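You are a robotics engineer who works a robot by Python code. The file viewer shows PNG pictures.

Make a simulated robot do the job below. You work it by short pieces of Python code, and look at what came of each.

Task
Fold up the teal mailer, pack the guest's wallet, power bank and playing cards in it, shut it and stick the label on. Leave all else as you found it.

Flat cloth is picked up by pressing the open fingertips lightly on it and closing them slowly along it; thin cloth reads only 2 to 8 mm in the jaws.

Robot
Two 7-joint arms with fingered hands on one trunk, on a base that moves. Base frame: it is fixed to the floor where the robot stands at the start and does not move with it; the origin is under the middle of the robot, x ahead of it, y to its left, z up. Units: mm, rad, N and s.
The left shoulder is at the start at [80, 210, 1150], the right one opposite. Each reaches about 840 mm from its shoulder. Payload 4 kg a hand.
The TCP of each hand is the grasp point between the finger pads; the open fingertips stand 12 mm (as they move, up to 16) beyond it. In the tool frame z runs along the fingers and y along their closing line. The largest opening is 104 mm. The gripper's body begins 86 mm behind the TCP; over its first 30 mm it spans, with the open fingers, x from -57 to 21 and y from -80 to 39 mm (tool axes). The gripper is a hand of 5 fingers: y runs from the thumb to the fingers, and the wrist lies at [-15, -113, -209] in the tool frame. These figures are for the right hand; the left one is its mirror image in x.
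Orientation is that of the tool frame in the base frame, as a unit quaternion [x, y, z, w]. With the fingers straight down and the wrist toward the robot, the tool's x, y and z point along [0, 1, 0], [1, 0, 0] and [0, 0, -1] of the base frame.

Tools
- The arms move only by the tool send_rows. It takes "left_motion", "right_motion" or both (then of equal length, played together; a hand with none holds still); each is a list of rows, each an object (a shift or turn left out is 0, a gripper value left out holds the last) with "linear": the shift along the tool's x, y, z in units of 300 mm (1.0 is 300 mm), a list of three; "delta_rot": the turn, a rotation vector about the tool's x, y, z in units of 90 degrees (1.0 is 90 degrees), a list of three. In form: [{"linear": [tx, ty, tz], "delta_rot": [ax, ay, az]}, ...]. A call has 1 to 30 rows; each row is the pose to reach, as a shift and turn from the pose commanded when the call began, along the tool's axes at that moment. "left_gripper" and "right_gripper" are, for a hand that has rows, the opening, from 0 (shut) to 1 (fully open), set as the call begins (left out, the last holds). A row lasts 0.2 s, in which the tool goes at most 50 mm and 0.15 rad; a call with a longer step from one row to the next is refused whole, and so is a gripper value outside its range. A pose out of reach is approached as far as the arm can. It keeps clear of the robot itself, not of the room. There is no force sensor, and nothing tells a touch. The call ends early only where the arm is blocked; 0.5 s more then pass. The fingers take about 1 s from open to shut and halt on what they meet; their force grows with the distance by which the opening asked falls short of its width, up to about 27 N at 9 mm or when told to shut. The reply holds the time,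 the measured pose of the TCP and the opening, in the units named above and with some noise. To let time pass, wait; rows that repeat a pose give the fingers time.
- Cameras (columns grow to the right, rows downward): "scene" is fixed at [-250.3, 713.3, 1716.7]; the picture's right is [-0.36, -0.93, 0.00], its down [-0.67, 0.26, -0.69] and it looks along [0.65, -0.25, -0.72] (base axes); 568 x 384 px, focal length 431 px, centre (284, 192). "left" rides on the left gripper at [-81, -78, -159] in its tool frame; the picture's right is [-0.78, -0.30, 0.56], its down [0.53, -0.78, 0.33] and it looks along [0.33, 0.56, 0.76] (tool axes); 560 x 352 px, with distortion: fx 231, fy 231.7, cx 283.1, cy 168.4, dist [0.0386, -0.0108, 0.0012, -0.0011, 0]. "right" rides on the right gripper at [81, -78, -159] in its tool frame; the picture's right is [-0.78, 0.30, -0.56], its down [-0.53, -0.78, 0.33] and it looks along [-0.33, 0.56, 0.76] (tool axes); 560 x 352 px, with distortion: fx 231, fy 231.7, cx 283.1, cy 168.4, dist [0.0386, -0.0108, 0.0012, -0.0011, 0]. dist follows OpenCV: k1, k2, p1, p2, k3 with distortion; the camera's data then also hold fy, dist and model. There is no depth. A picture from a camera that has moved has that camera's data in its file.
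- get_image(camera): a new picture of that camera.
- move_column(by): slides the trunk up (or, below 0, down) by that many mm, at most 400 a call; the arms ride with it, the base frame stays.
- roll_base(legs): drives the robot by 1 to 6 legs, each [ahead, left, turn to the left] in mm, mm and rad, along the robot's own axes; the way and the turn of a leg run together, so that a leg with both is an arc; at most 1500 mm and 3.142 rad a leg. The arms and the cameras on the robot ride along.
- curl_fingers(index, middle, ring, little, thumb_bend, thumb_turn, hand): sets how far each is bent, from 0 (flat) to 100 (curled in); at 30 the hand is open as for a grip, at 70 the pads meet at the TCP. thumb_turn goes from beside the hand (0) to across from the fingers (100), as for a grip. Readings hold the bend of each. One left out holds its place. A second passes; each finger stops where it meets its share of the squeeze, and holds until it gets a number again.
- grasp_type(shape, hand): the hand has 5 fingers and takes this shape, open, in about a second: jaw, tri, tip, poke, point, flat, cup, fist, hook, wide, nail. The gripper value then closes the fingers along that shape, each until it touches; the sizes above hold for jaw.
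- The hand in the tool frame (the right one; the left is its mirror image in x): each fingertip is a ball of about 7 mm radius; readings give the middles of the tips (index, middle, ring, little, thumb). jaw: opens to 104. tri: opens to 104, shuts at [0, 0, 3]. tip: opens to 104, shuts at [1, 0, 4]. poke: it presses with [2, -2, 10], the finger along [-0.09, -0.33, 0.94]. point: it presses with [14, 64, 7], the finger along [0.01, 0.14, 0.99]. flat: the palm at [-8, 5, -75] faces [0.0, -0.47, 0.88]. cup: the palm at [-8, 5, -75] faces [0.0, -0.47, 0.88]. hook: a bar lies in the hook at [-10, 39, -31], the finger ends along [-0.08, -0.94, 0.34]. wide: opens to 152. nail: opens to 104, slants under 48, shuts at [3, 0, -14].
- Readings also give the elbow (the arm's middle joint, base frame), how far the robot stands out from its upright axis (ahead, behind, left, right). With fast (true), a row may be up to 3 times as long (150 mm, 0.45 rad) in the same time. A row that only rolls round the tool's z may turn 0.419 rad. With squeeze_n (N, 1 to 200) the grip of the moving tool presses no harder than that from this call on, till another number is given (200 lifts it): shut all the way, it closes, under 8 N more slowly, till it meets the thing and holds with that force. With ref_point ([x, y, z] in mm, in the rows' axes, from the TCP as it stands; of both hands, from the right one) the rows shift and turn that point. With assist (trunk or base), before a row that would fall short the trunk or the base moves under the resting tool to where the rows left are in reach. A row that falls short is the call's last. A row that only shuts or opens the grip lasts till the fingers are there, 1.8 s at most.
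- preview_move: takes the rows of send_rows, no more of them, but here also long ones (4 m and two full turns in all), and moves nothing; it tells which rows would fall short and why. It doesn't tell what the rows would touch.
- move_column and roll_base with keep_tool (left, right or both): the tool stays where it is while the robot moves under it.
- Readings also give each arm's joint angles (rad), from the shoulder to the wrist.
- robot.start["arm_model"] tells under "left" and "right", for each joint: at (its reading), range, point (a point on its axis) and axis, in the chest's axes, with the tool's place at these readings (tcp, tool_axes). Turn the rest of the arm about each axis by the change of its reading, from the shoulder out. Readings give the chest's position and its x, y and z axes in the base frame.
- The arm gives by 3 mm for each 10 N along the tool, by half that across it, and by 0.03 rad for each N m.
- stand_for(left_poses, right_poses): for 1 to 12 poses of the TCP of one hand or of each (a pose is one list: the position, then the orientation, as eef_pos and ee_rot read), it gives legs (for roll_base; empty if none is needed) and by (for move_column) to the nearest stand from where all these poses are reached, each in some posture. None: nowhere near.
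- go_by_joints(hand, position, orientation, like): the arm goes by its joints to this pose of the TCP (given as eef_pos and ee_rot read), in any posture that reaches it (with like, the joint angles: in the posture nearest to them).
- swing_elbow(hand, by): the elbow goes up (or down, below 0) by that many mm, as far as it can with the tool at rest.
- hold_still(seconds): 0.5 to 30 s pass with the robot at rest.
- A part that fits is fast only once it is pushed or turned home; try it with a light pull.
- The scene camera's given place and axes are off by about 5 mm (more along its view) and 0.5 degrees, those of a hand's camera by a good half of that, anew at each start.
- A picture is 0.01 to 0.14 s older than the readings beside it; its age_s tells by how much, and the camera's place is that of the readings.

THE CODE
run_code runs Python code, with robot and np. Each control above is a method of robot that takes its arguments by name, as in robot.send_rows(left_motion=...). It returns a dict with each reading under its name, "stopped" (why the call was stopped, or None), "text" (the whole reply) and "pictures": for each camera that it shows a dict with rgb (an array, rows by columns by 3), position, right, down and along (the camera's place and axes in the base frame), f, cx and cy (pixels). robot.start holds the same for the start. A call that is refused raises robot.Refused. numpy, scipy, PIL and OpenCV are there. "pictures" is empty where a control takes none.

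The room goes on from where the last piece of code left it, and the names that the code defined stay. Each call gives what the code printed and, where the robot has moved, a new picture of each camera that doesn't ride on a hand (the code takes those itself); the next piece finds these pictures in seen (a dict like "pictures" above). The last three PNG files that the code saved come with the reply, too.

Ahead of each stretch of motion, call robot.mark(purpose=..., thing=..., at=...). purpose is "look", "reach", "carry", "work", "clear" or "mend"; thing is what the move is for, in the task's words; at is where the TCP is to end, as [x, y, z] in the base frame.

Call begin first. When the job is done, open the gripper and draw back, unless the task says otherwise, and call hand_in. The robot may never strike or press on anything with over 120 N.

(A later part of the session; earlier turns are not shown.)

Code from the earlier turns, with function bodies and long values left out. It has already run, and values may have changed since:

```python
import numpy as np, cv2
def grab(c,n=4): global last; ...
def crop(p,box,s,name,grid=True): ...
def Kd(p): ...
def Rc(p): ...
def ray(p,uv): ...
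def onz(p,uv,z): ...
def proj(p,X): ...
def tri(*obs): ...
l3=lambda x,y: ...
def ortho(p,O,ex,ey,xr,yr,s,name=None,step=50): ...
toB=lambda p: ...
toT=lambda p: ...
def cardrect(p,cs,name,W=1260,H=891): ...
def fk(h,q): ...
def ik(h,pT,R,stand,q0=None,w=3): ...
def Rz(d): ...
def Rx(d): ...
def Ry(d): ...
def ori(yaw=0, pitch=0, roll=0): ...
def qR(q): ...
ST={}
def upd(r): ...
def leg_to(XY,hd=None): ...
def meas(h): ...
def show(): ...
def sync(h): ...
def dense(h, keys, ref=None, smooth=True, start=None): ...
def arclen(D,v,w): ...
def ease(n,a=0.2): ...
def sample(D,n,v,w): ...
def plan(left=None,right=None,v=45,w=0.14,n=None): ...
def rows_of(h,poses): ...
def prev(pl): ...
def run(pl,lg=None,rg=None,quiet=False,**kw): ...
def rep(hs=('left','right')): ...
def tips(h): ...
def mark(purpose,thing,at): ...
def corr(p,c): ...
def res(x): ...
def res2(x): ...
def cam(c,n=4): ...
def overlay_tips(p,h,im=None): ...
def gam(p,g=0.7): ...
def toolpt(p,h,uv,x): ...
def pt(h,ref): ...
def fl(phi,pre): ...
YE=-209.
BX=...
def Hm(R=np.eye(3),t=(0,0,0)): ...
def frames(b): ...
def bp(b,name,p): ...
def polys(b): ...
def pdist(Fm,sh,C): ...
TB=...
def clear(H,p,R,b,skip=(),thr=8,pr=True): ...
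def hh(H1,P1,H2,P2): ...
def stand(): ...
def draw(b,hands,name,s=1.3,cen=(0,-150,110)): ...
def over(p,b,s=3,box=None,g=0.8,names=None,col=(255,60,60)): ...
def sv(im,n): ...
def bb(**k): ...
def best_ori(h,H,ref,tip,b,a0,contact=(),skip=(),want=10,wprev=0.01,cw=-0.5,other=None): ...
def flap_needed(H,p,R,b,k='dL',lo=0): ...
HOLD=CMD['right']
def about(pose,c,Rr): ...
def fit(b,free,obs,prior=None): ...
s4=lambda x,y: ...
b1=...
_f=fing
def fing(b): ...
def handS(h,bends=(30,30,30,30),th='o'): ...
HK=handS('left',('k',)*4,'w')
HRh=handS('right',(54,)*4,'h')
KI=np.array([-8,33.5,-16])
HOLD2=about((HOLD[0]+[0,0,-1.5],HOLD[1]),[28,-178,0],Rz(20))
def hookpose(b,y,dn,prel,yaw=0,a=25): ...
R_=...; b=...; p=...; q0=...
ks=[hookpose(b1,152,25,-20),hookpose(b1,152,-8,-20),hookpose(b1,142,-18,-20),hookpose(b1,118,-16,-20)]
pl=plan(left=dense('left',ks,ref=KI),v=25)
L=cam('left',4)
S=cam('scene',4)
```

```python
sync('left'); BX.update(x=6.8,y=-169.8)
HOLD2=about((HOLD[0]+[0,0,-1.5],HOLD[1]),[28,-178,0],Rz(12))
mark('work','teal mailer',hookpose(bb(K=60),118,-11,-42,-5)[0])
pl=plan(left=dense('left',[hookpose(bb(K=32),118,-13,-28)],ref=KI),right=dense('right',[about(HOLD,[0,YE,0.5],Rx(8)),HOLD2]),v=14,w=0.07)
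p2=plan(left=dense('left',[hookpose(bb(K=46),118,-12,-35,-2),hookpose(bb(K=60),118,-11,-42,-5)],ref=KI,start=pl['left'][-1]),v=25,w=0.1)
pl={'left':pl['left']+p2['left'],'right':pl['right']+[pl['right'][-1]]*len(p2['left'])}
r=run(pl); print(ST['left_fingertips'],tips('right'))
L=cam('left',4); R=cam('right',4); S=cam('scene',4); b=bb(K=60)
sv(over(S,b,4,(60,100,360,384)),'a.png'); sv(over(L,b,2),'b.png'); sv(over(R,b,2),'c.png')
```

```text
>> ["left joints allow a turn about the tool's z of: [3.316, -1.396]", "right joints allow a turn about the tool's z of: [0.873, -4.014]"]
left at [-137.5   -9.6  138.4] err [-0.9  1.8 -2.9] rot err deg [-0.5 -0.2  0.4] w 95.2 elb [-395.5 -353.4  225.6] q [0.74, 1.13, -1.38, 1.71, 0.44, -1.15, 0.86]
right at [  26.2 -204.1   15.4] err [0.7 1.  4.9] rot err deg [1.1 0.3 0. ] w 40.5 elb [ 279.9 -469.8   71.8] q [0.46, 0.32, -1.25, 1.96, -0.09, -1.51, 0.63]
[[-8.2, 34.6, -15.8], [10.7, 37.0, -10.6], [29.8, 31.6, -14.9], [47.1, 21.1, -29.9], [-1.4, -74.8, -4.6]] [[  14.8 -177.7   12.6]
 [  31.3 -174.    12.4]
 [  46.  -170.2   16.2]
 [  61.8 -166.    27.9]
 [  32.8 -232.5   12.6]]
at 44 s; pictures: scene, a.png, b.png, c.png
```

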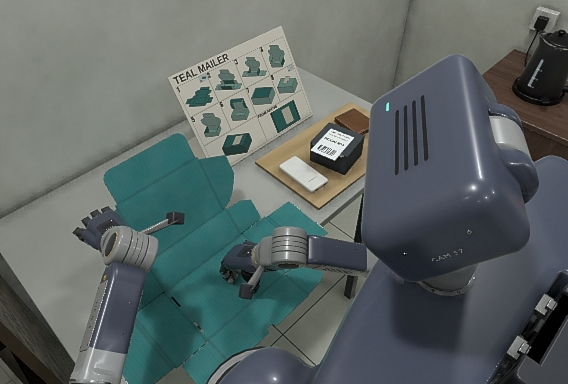

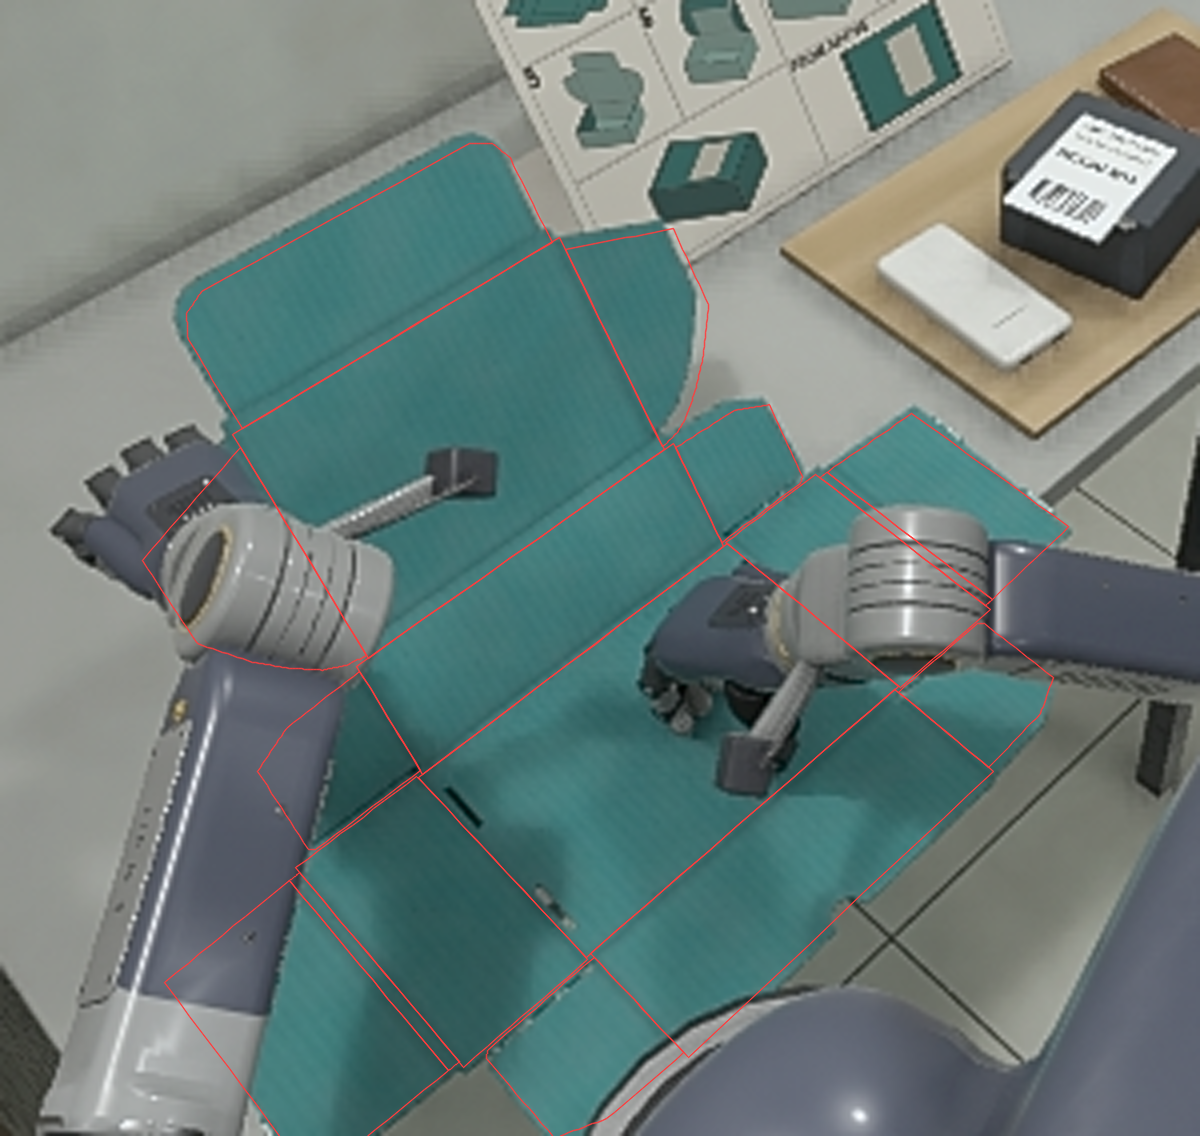

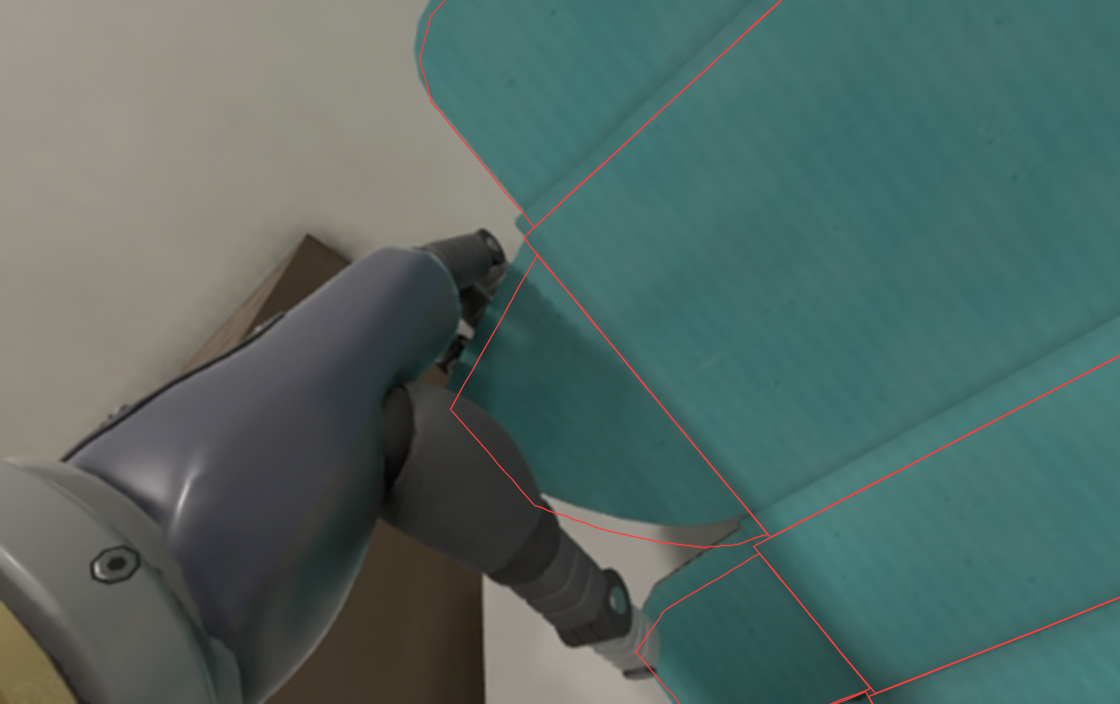

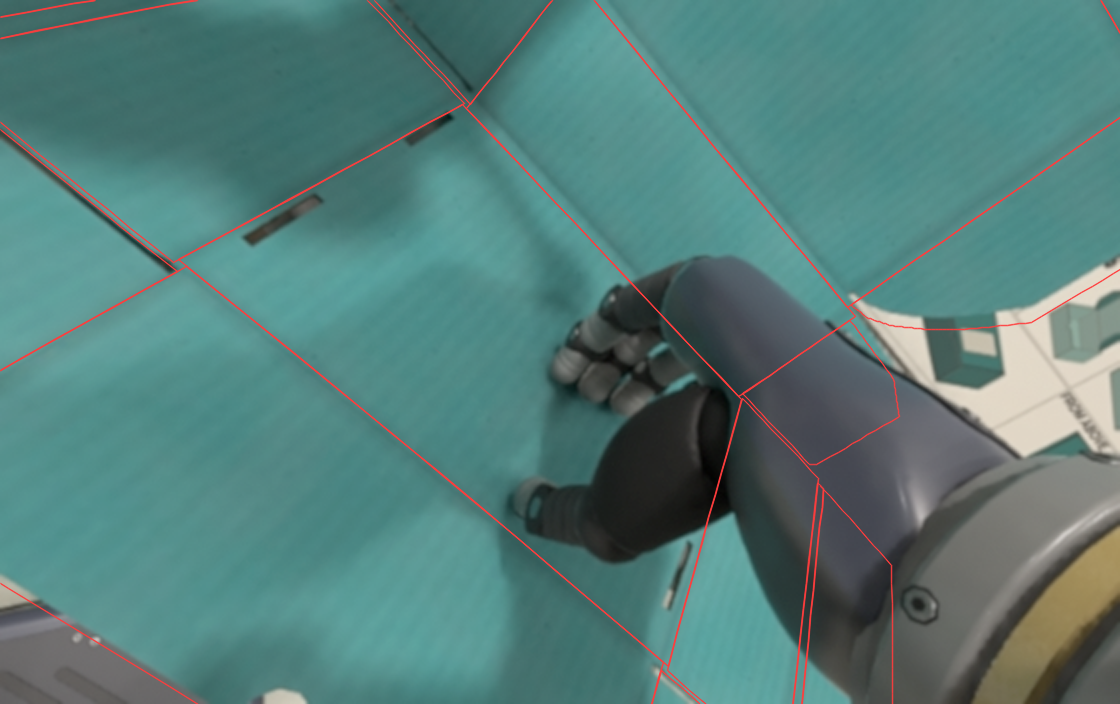

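```python
def px(s,x0=0,y0=0): return lambda x,y:((x+.5)/s-.5+x0,(y+.5)/s-.5+y0)
l2=px(2); s4=px(4,60,100)
b2=fit(bb(K=50,lid=10,tilt=3),['x','y','yaw','tilt','K','lid','dL'],[(L,'lid',(-107.5,151),l2(514,220)),(L,'lid',(-107.5,1),l2(750,512)),(L,'dL',(-70,117),l2(448,385)),
 (R,'floor',(-112,41),l2(428,129)),(R,'floor',(-112,-41),l2(283,220)),(R,'floor',(112,-41),l2(678,575)),(R,'lid',(107.5,1),l2(850,295)),(R,'K',(-115,3),l2(470,88)),
 (S,'floor',(-112,41),s4(463,807)),(S,'floor',(-112,-41),s4(555,907)),(S,'iR',(-70.5,77),s4(912,407)),(S,'dR',(70,117),s4(665,221)),(S,'lid',(-107.5,151),s4(224,413)),(S,'eKR',(72,62),s4(765,400)),(S,'eFR',(-72,62),s4(1052,680))])
sv(over(S,b2,4,(60,100,360,384)),'a.png')
```

```text
{'x': 5.6, 'y': -171.0, 'yaw': -0.2, 'tilt': 4.6, 'K': 45.3, 'lid': 10.4, 'dL': -2.6} rms 0.86
at 44 s; pictures: a.png
```

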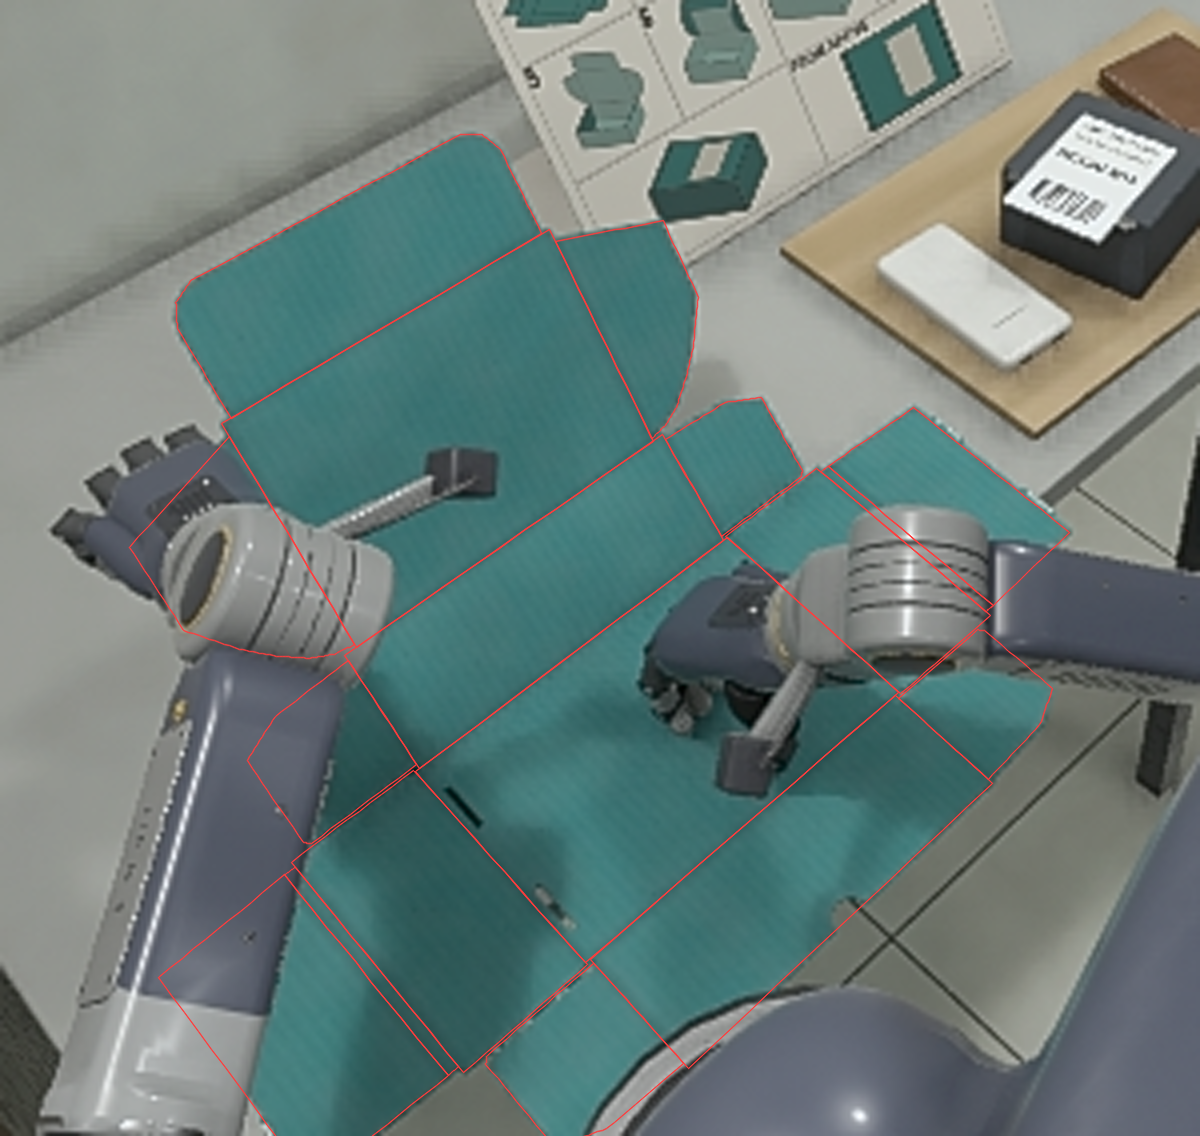

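```python
BX.update(x=6,y=-170.5)
print('tip in lid frame now',(np.linalg.inv(frames(b2)['lid'])@np.r_[pt('left',KI),1])[:3])
q0=np.array(ST['left_joint angles']); ks=[]
for K,prel,yaw in[(62,-48,-8),(78,-56,-11),(93,-63,-14),(106,-68,-16)]:
    b=bb(K=K,lid=11,tilt=3); tip,R_=hookpose(b,118,-10,prel,yaw,a=27); p=tip-R_@KI; ks.append((tip,R_))
    q0,e,pts=ik('left',p,R_,stand(),q0); print(K,tip,clear(HK,p,R_,b,thr=15),'|',q0.round(2).tolist(),round(e),pts[3],pts[5],hh(HK,(p,R_),HRh,meas('right')),clear(HRh,*meas('right'),b,skip=('floor',),thr=25))
pl=plan(left=dense('left',ks,ref=KI),v=28,w=0.1); prev(pl)
```

```text
tip in lid frame now [-133.1  110.3   -6.7]
62 [-128.5  -22.6  191.2] lid:15(index1) dL:4(index3) | [0.52, 0.5, -0.75, 1.94, 0.09, -1.19, 0.23] 0 [-275.5 -431.3   88.4] [-171.7 -238.9  295. ] (84, np.str_('camera'), np.str_('camera')) F:11(thumb3) table:4(middle3)
78 [-128.5  -76.   203.8] lid:14(index1) dL:4(index3) | [0.35, 0.18, -0.46, 2.15, 0.04, -1.05, -0.07] 0 [-218.9 -506.4   60.3] [-179.1 -302.7  278. ] (34, np.str_('camera'), np.str_('camera')) F:11(thumb3) table:4(middle3)
93 [-128.5 -127.4  201.9] lid:15(index1) dL:4(index3) | [-0.13, -0.14, 0.06, 2.29, 0.11, -0.75, -0.26] 0 [-205.3 -599.3   64.3] [-186.3 -360.2  245.7] (10, np.str_('camera'), np.str_('camera')) F:11(thumb3) table:4(middle3)
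106 [-128.5 -170.3  189.4] dL:4(index3) | [-0.06, -0.45, 0.0, 2.31, 0.34, -0.34, -0.54] 0 [-206.8 -687.2   97.6] [-191.1 -405.6  202.1] (34, np.str_('camera'), np.str_('camera')) F:11(thumb3) lid:22(palm) table:4(middle3)
preview 8 rows: every row is in reach
left fingertips at the last pose, as now bent (base frame): [[254.0, 767.0, 1030.0], [256.0, 786.0, 1033.0], [243.0, 802.0, 1035.0], [222.0, 814.0, 1041.0], [189.0, 778.0, 943.0]]
at 44 s; pictures: scene
```

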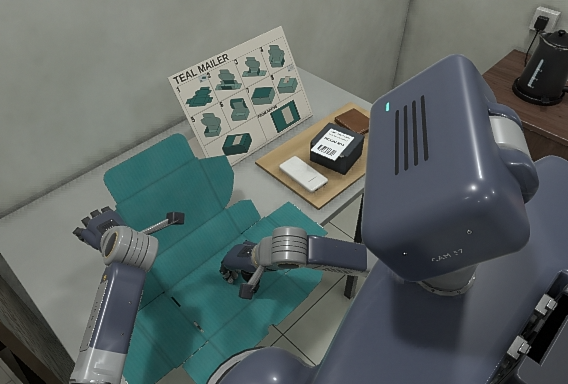

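```python
ks=[]
for K,prel,yaw,ro in[(62,-48,-8,-6),(78,-56,-13,-12),(93,-63,-16,-16),(106,-68,-17,-18)]:
    b=bb(K=K,lid=11,tilt=3); tip,R_=hookpose(b,116,-9,prel,yaw,a=27); R_=Ry(ro)@R_; p=tip-R_@KI; ks.append((tip,R_))
    print(K,tip,clear(HK,p,R_,b,thr=15),hh(HK,(p,R_),HRh,meas('right')))
pl=plan(left=dense('left',ks,ref=KI),v=28,w=0.1)
dmin=min(hh(HK,P_,HRh,meas('right'))[0] for P_ in pl['left']); print(dmin); assert dmin>25
mark('work','teal mailer',pl['left'][-1][0])
r=run(pl); rep(['right'])
L=cam('left',4); R=cam('right',4); S=cam('scene',4)
sv(over(S,b,4,(60,100,360,384)),'a.png'); sv(over(L,b,2),'b.png'); sv(over(R,b,2),'c.png')
```

```text
62 [-128.5  -24.1  189.5] dL:3(index3) (88, np.str_('camera'), np.str_('camera'))
78 [-128.5  -76.9  201.8] dL:3(index3) (45, np.str_('camera'), np.str_('camera'))
93 [-128.5 -127.8  199.6] dL:3(index3) (23, np.str_('camera'), np.str_('camera'))
106 [-128.5 -170.2  187.2] dL:3(index3) (34, np.str_('camera'), np.str_('camera'))
23
Traceback (most recent call last):
  File "code43", line 7, in <module>
    dmin=min(hh(HK,P_,HRh,meas('right'))[0] for P_ in pl['left']); print(dmin); assert dmin>25
                                                                                       ^^^^^^^
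AssertionError
at 44 s; pictures: none, as the robot has not moved
```

```python
mark('work','teal mailer',pl['left'][-1][0])
r=run(pl); rep(['right'])
L=cam('left',4); R=cam('right',4); S=cam('scene',4)
sv(over(S,b,4,(60,100,360,384)),'a.png'); sv(over(L,b,2),'b.png'); sv(over(R,b,2),'c.png')
```

```text
>> ["left joints allow a turn about the tool's z of: [2.618, -0.349]"]
left at [-135.7 -174.7  148. ] err [-0.8  1.1 -2.2] rot err deg [-0.3 -0.3  0.3] w 95.1 elb [-409.7 -613.2  156.9] q [1.87, 0.78, -2.46, 2.25, -1.11, -0.59, 1.64]
right at [  25.9 -207.4   14.2] err [ 0.3 -2.3  3.7] rot err deg [0.6 0.2 0.3] w 42.3 elb [ 278.1 -467.    74.7] q [0.46, 0.32, -1.25, 1.95, -0.07, -1.51, 0.63]
at 46 s; pictures: scene, a.png, b.png, c.png
```

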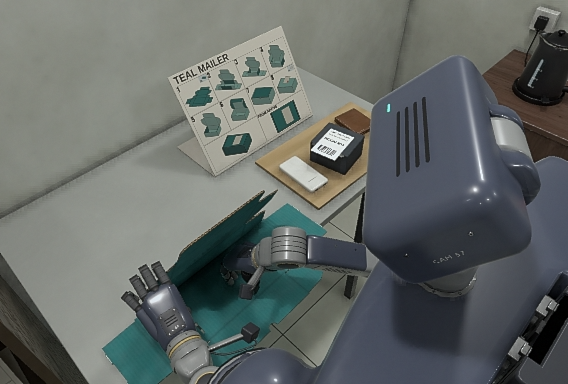

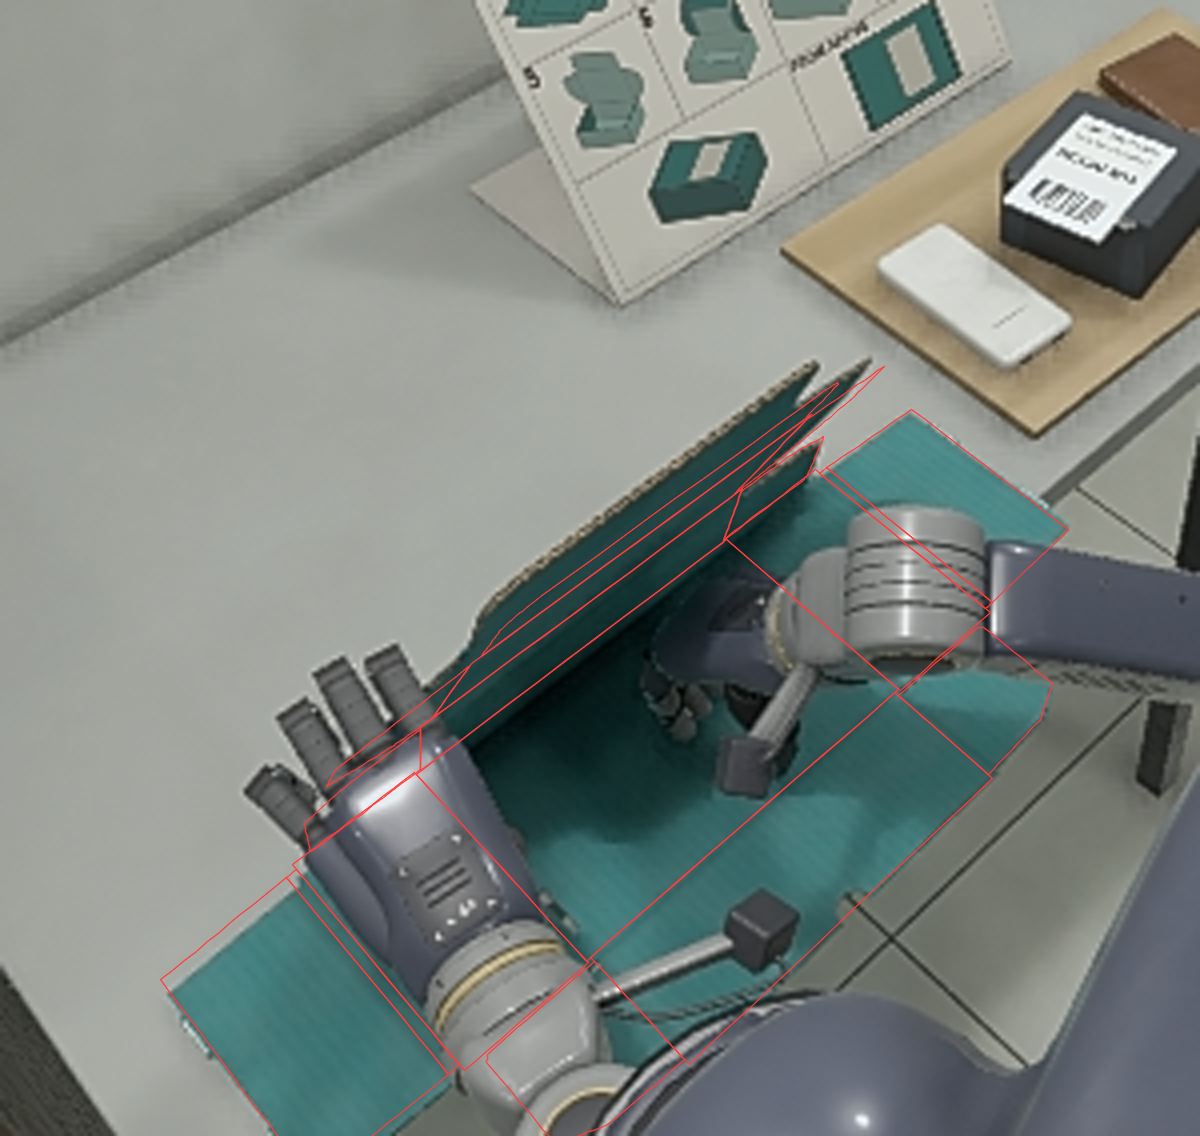

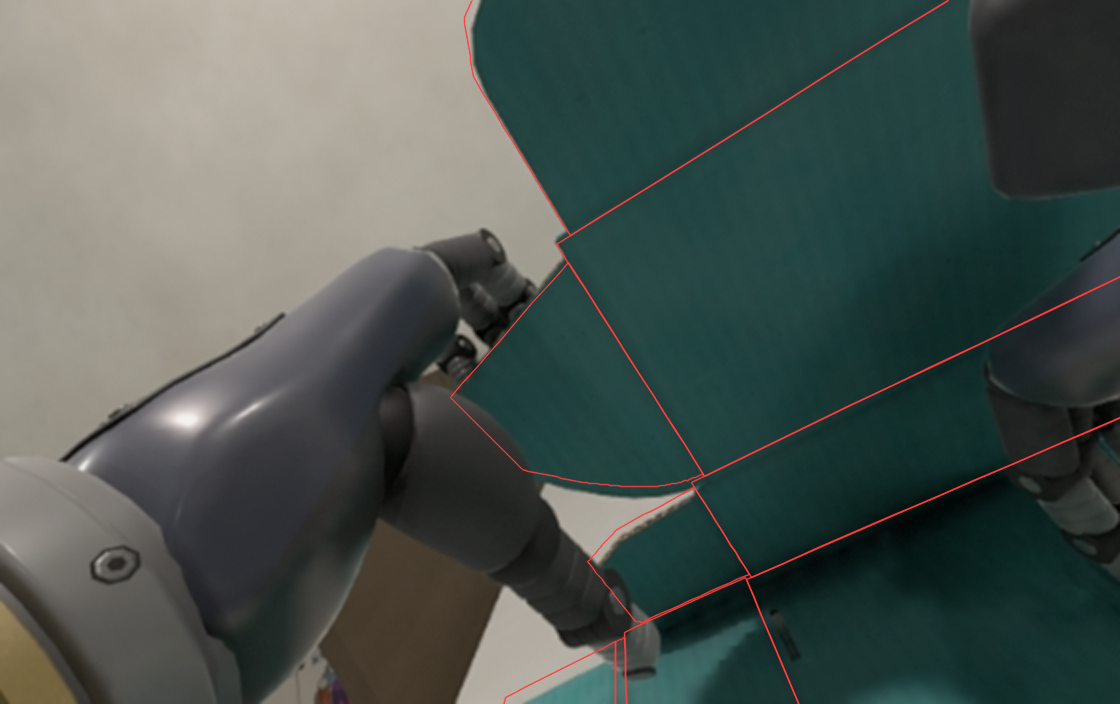

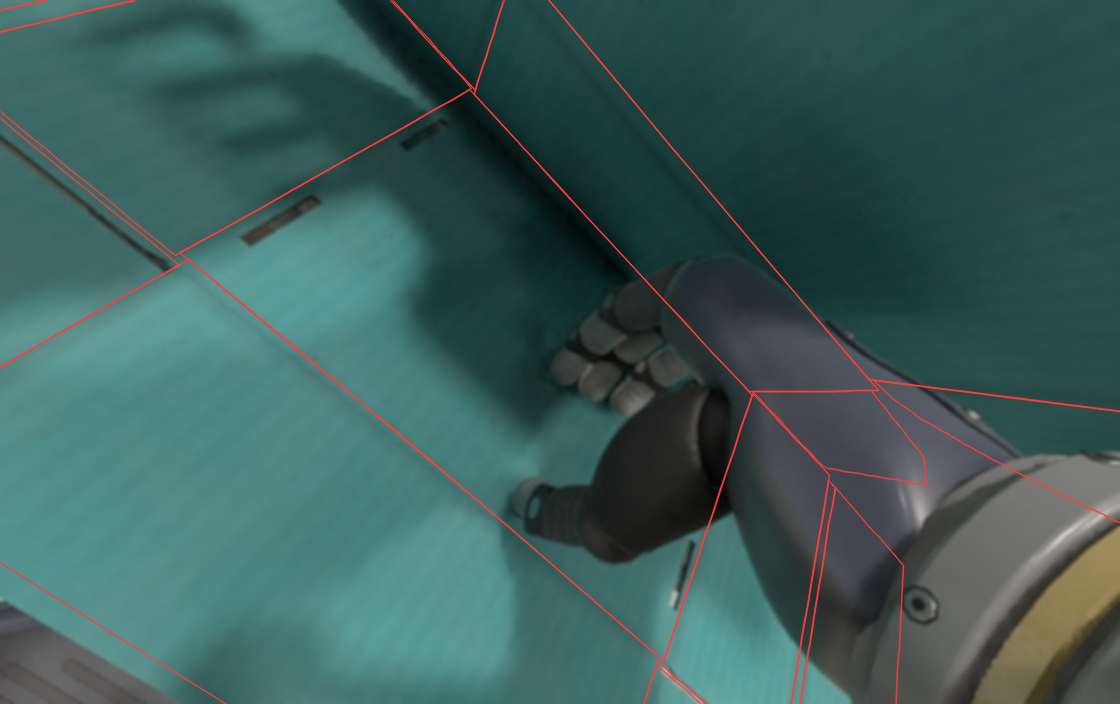

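```python
b3=fit(b,['x','y','yaw','tilt','K','lid','dL'],[(L,'lid',(-107.5,151),l2(557,235)),(L,'lid',(-107.5,1),l2(702,487)),(L,'dL',(-70,117),l2(452,397)),(L,'floor',(-112,41),l2(786,634)),
 (R,'floor',(-112,41),l2(424,134)),(R,'floor',(-112,-41),l2(281,220)),(R,'floor',(112,-41),l2(684,575)),
 (S,'iR',(-70.5,77),s4(912,408)),(S,'dR',(70,117),s4(870,359)),(S,'tuck',(96,70),s4(817,363)),(S,'iL',(70.5,77),s4(165,992)),(S,'eKR',(72,62),s4(820,440)),(S,'eFR',(-72,62),s4(1052,682))])
ks=[]
for K,ld,prel,yaw,ro in[(96,5,-61,-16,-16),(84,0,-54,-14,-14)]:
    b=bb(K=K,lid=ld,tilt=0,y=-172); tip,R_=hookpose(b,119,-12,prel,yaw,a=27); R_=Ry(ro)@R_; ks.append((tip,R_))
pl=plan(left=dense('left',ks,ref=KI),v=25,w=0.09)
print(min(hh(HK,P_,HRh,meas('right'))[0] for P_ in pl['left']))
mark('clear','teal mailer',pl['left'][-1][0])
r=run(pl); rep(['right'])
L=cam('left',4); R=cam('right',4); S=cam('scene',4); b=bb(K=88,y=b3['y'],x=b3['x'],yaw=b3['yaw'])
sv(over(S,b,4,(60,100,360,384)),'a.png'); sv(over(L,b,2),'b.png'); sv(over(R,b,2),'c.png')
```

```text
{'x': 6.5, 'y': -173.5, 'yaw': 0.9, 'tilt': 1.0, 'K': 107.5, 'lid': 7.1, 'dL': 1.7} rms 0.83
25
  >> ["left joints allow a turn about the tool's z of: [0.698, -1.396]"]
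left at [-136.4  -80.6  163.7] err [ 0.4  0.7 -1.3] rot err deg [-0.3  0.3  0.4] w 94.3 elb [-465.5 -429.9  269.4] q [1.12, 1.26, -1.74, 2.07, 0.18, -0.8, 1.3]
right at [  25.7 -207.6   14. ] err [ 0.1 -2.5  3.5] rot err deg [0.4 0.2 0.3] w 42.7 elb [ 272.5 -465.7   72. ] q [0.46, 0.32, -1.25, 1.95, -0.08, -1.51, 0.63]
at 47 s; pictures: scene, a.png, b.png, c.png
```

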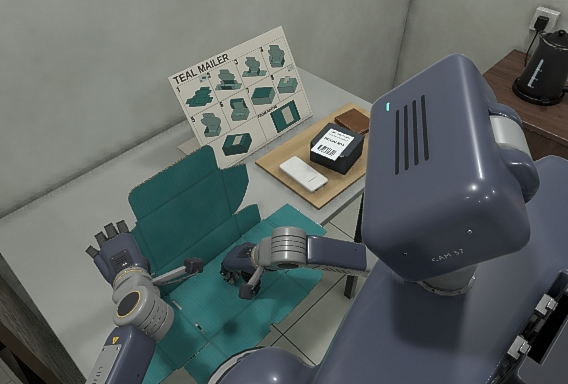

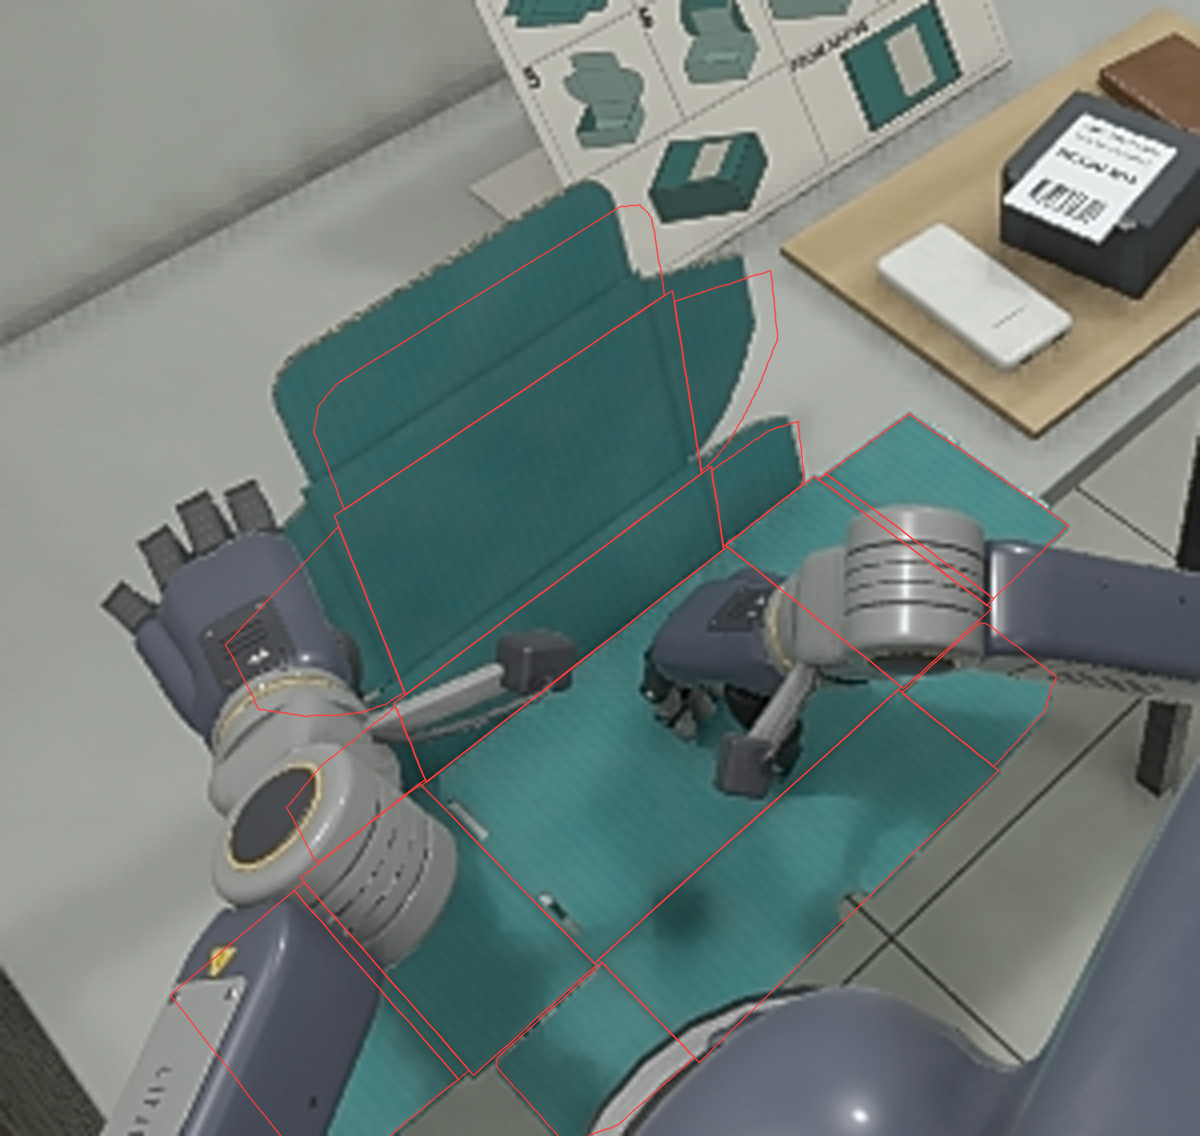

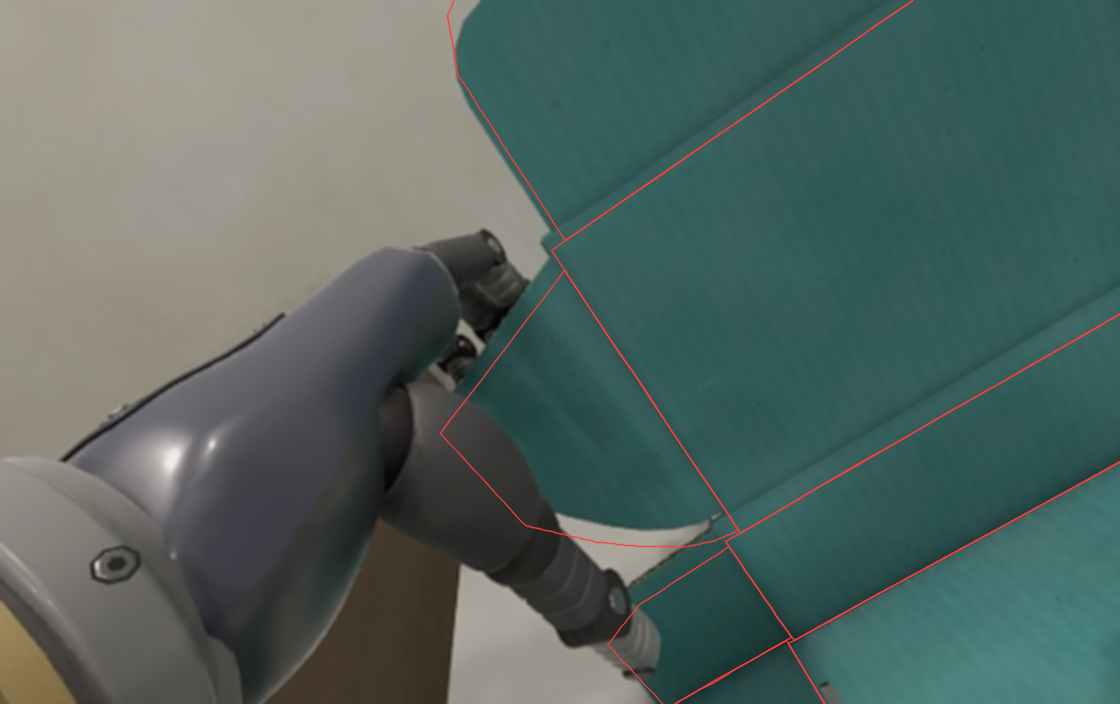

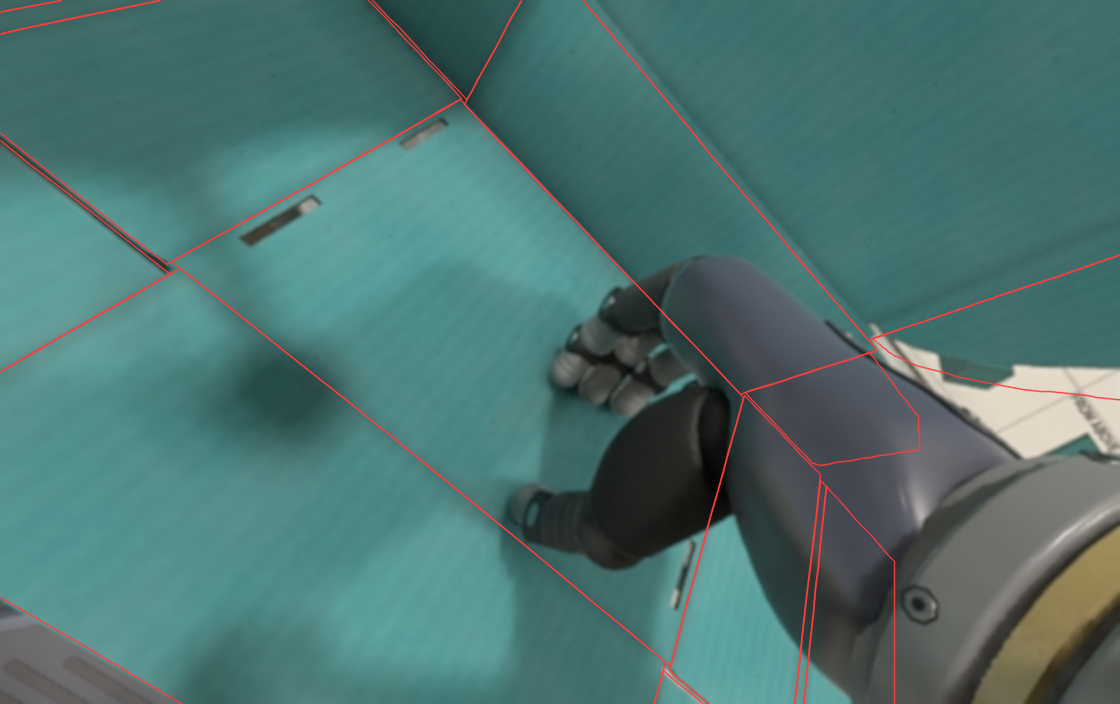

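```python
b4=fit(bb(K=80,y=-173.5,x=6.5,yaw=.9),['x','y','yaw','K','lid','dL'],[(L,'lid',(-107.5,151),l2(540,237)),(L,'lid',(-107.5,1),l2(720,514)),(L,'dL',(-70,117),l2(452,392)),
 (R,'floor',(-112,41),l2(424,134)),(R,'floor',(-112,-41),l2(280,220)),(R,'floor',(112,-41),l2(684,575)),(R,'lid',(107.5,1),l2(870,324)),
 (S,'iR',(-70.5,77),s4(909,413)),(S,'dR',(70,117),s4(742,256)),(S,'lid',(107.5,151),s4(645,272)),(S,'lid',(-107.5,151),s4(302,492)),(S,'eKR',(72,62),s4(789,417))])
print('tip in lid frame now',(np.linalg.inv(frames(b4)['lid'])@np.r_[pt('left',KI),1])[:3])
BX.update(x=b4['x'],y=b4['y'],yaw=b4['yaw'])
ks=[]
for K,ld,prel,yaw,ro in[(74,0,-48,-12,-10),(64,0,-43,-10,-7)]:
    b=bb(K=K,lid=ld); tip,R_=hookpose(b,119,-10,prel,yaw,a=27); R_=Ry(ro)@R_; ks.append((tip,R_))
pl=plan(left=dense('left',ks,ref=KI),v=25,w=0.09)
mark('clear','teal mailer',pl['left'][-1][0])
r=run(pl); rep(['right'])
L=cam('left',4); R=cam('right',4); S=cam('scene',4); b=bb(K=70)
sv(over(S,b,4,(60,100,360,384)),'a.png'); sv(over(L,b,2),'b.png'); sv(over(R,b,2),'c.png')
```

```text
{'x': 5.9, 'y': -174.0, 'yaw': 1.0, 'K': 79.0, 'lid': 4.3, 'dL': -10.7} rms 0.77
tip in lid frame now [-132.   118.5   -9.1]
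  >> ["left joints allow a turn about the tool's z of: [0.349, -2.269]"]
left at [-141.2  -28.5  146.3] err [ 0.7 -0.7 -1. ] rot err deg [-0.3 -0.3  0.4] w 94.3 elb [-446.1 -370.   322.3] q [0.91, 1.43, -1.7, 1.82, 0.52, -0.82, 1.21]
right at [  26.  -207.9   14. ] err [ 0.4 -2.8  3.5] rot err deg [0.4 0.2 0.3] w 43.2 elb [ 278.6 -471.1   74.3] q [0.47, 0.31, -1.25, 1.95, -0.08, -1.51, 0.63]
at 49 s; pictures: scene, a.png, b.png, c.png
```

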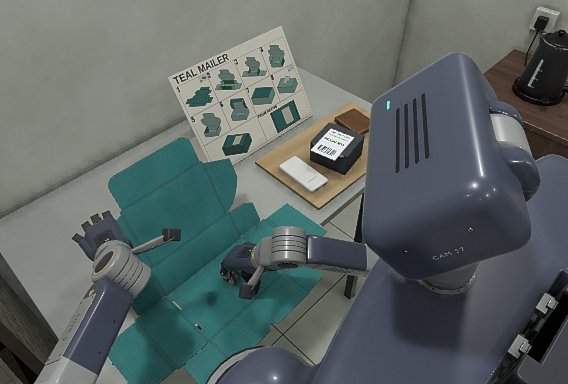

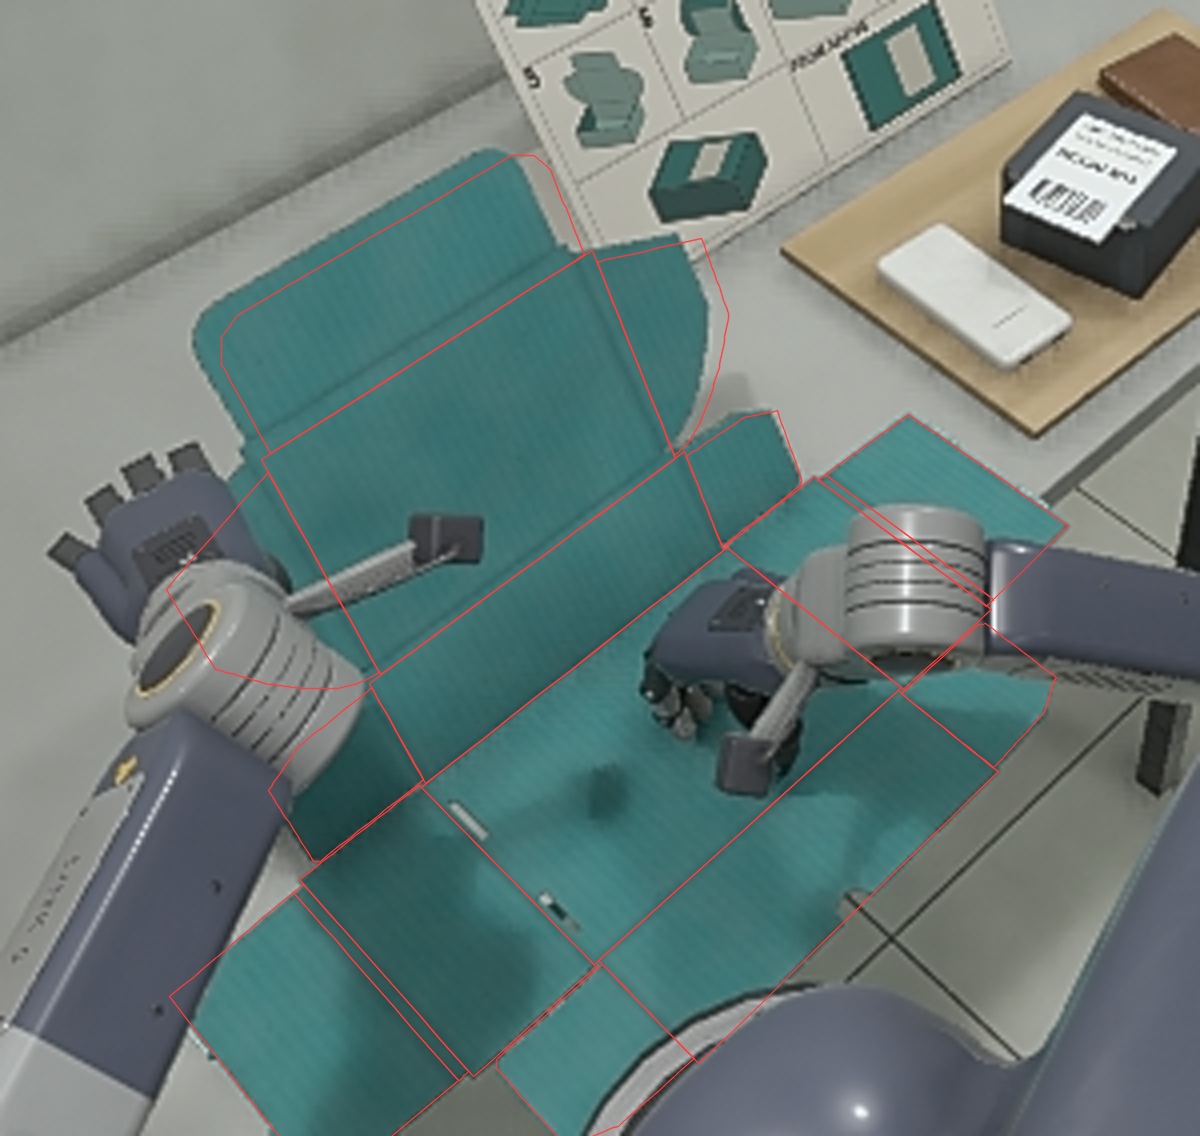

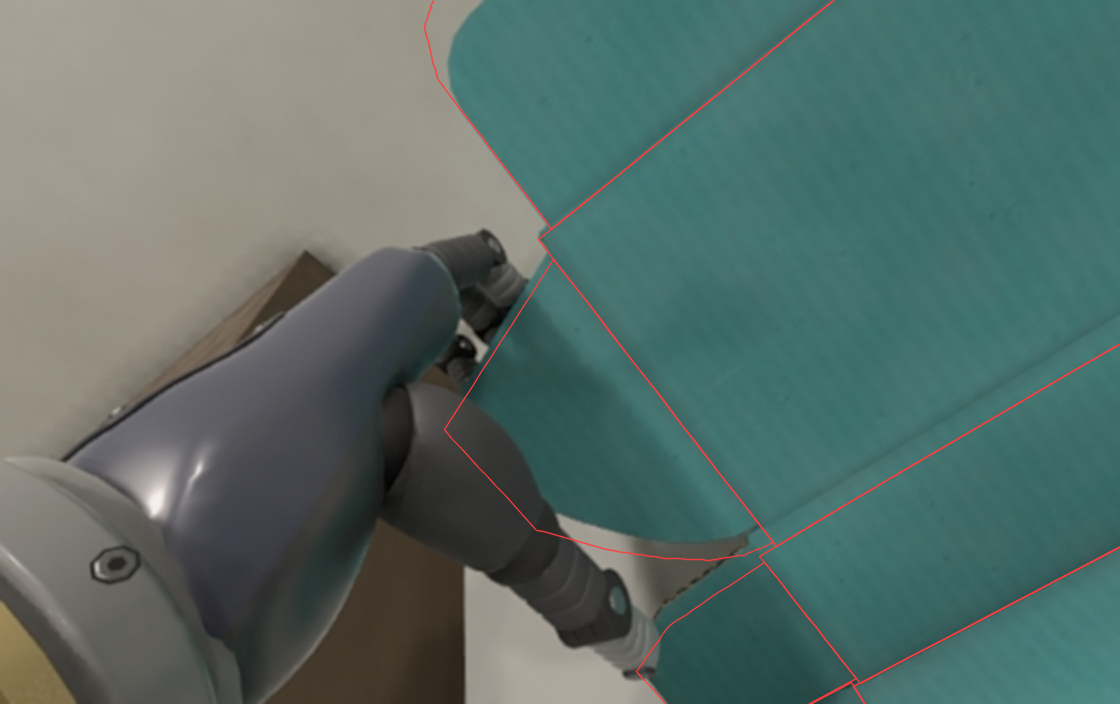

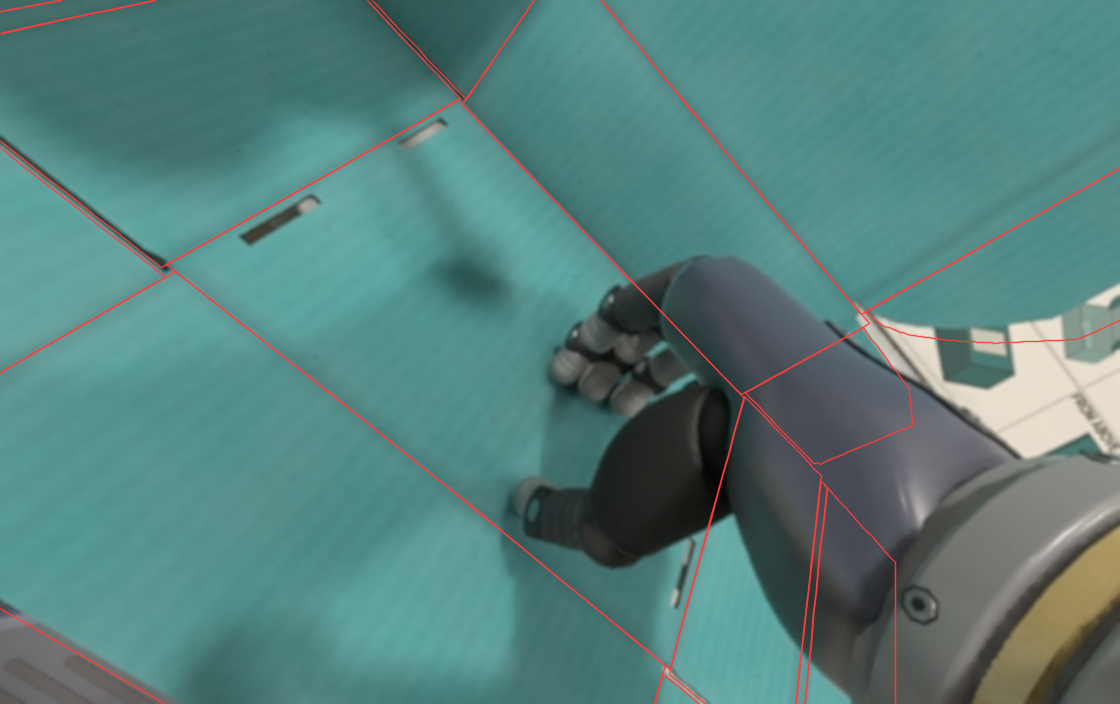

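```python
b5=fit(bb(K=63),['K','lid','dL'],[(L,'lid',(-107.5,151),l2(538,230)),(L,'lid',(-107.5,1),l2(755,527)),(R,'lid',(107.5,1),l2(855,303)),
 (S,'dR',(70,117),s4(678,233)),(S,'lid',(107.5,151),s4(566,246)),(S,'lid',(-107.5,151),s4(240,440)),(S,'eKR',(72,62),s4(768,410))])
print('tip in lid frame now',(np.linalg.inv(frames(b5)['lid'])@np.r_[pt('left',KI),1])[:3])
ks=[]
for K,ld,prel,yaw,ro in[(54,0,-38,-7,-4),(44,0,-33,-4,-2)]:
    b=bb(K=K,lid=ld); tip,R_=hookpose(b,119,-12,prel,yaw,a=27); R_=Ry(ro)@R_; ks.append((tip,R_))
pl=plan(left=dense('left',ks,ref=KI),v=25,w=0.09)
mark('clear','teal mailer',pl['left'][-1][0])
r=run(pl); rep(['right'])
L=cam('left',4); R=cam('right',4); S=cam('scene',4); b=bb(K=50)
sv(over(S,b,4,(60,100,360,384)),'a.png'); sv(over(L,b,2),'b.png'); sv(over(R,b,2),'c.png')
```

```text
{'K': 61.5, 'lid': 3.3, 'dL': 0.0} rms 1.25
tip in lid frame now [-134.2  117.7   -8.3]
  >> ["left joints allow a turn about the tool's z of: [0.349, -2.269]"]
left at [-140.    22.3  106.9] err [ 2.   0.5 -1.2] rot err deg [-0.6  0.   0.2] w 94.1 elb [-395.9 -317.2  339.1] q [0.67, 1.48, -1.72, 1.48, 0.78, -0.87, 1.08]
right at [  25.5 -207.7   14.1] err [-0.1 -2.6  3.6] rot err deg [0.2 0.1 0.4] w 43.0 elb [ 277.8 -469.1   70.2] q [0.46, 0.31, -1.25, 1.95, -0.08, -1.51, 0.63]
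at 50 s; pictures: scene, a.png, b.png, c.png
```

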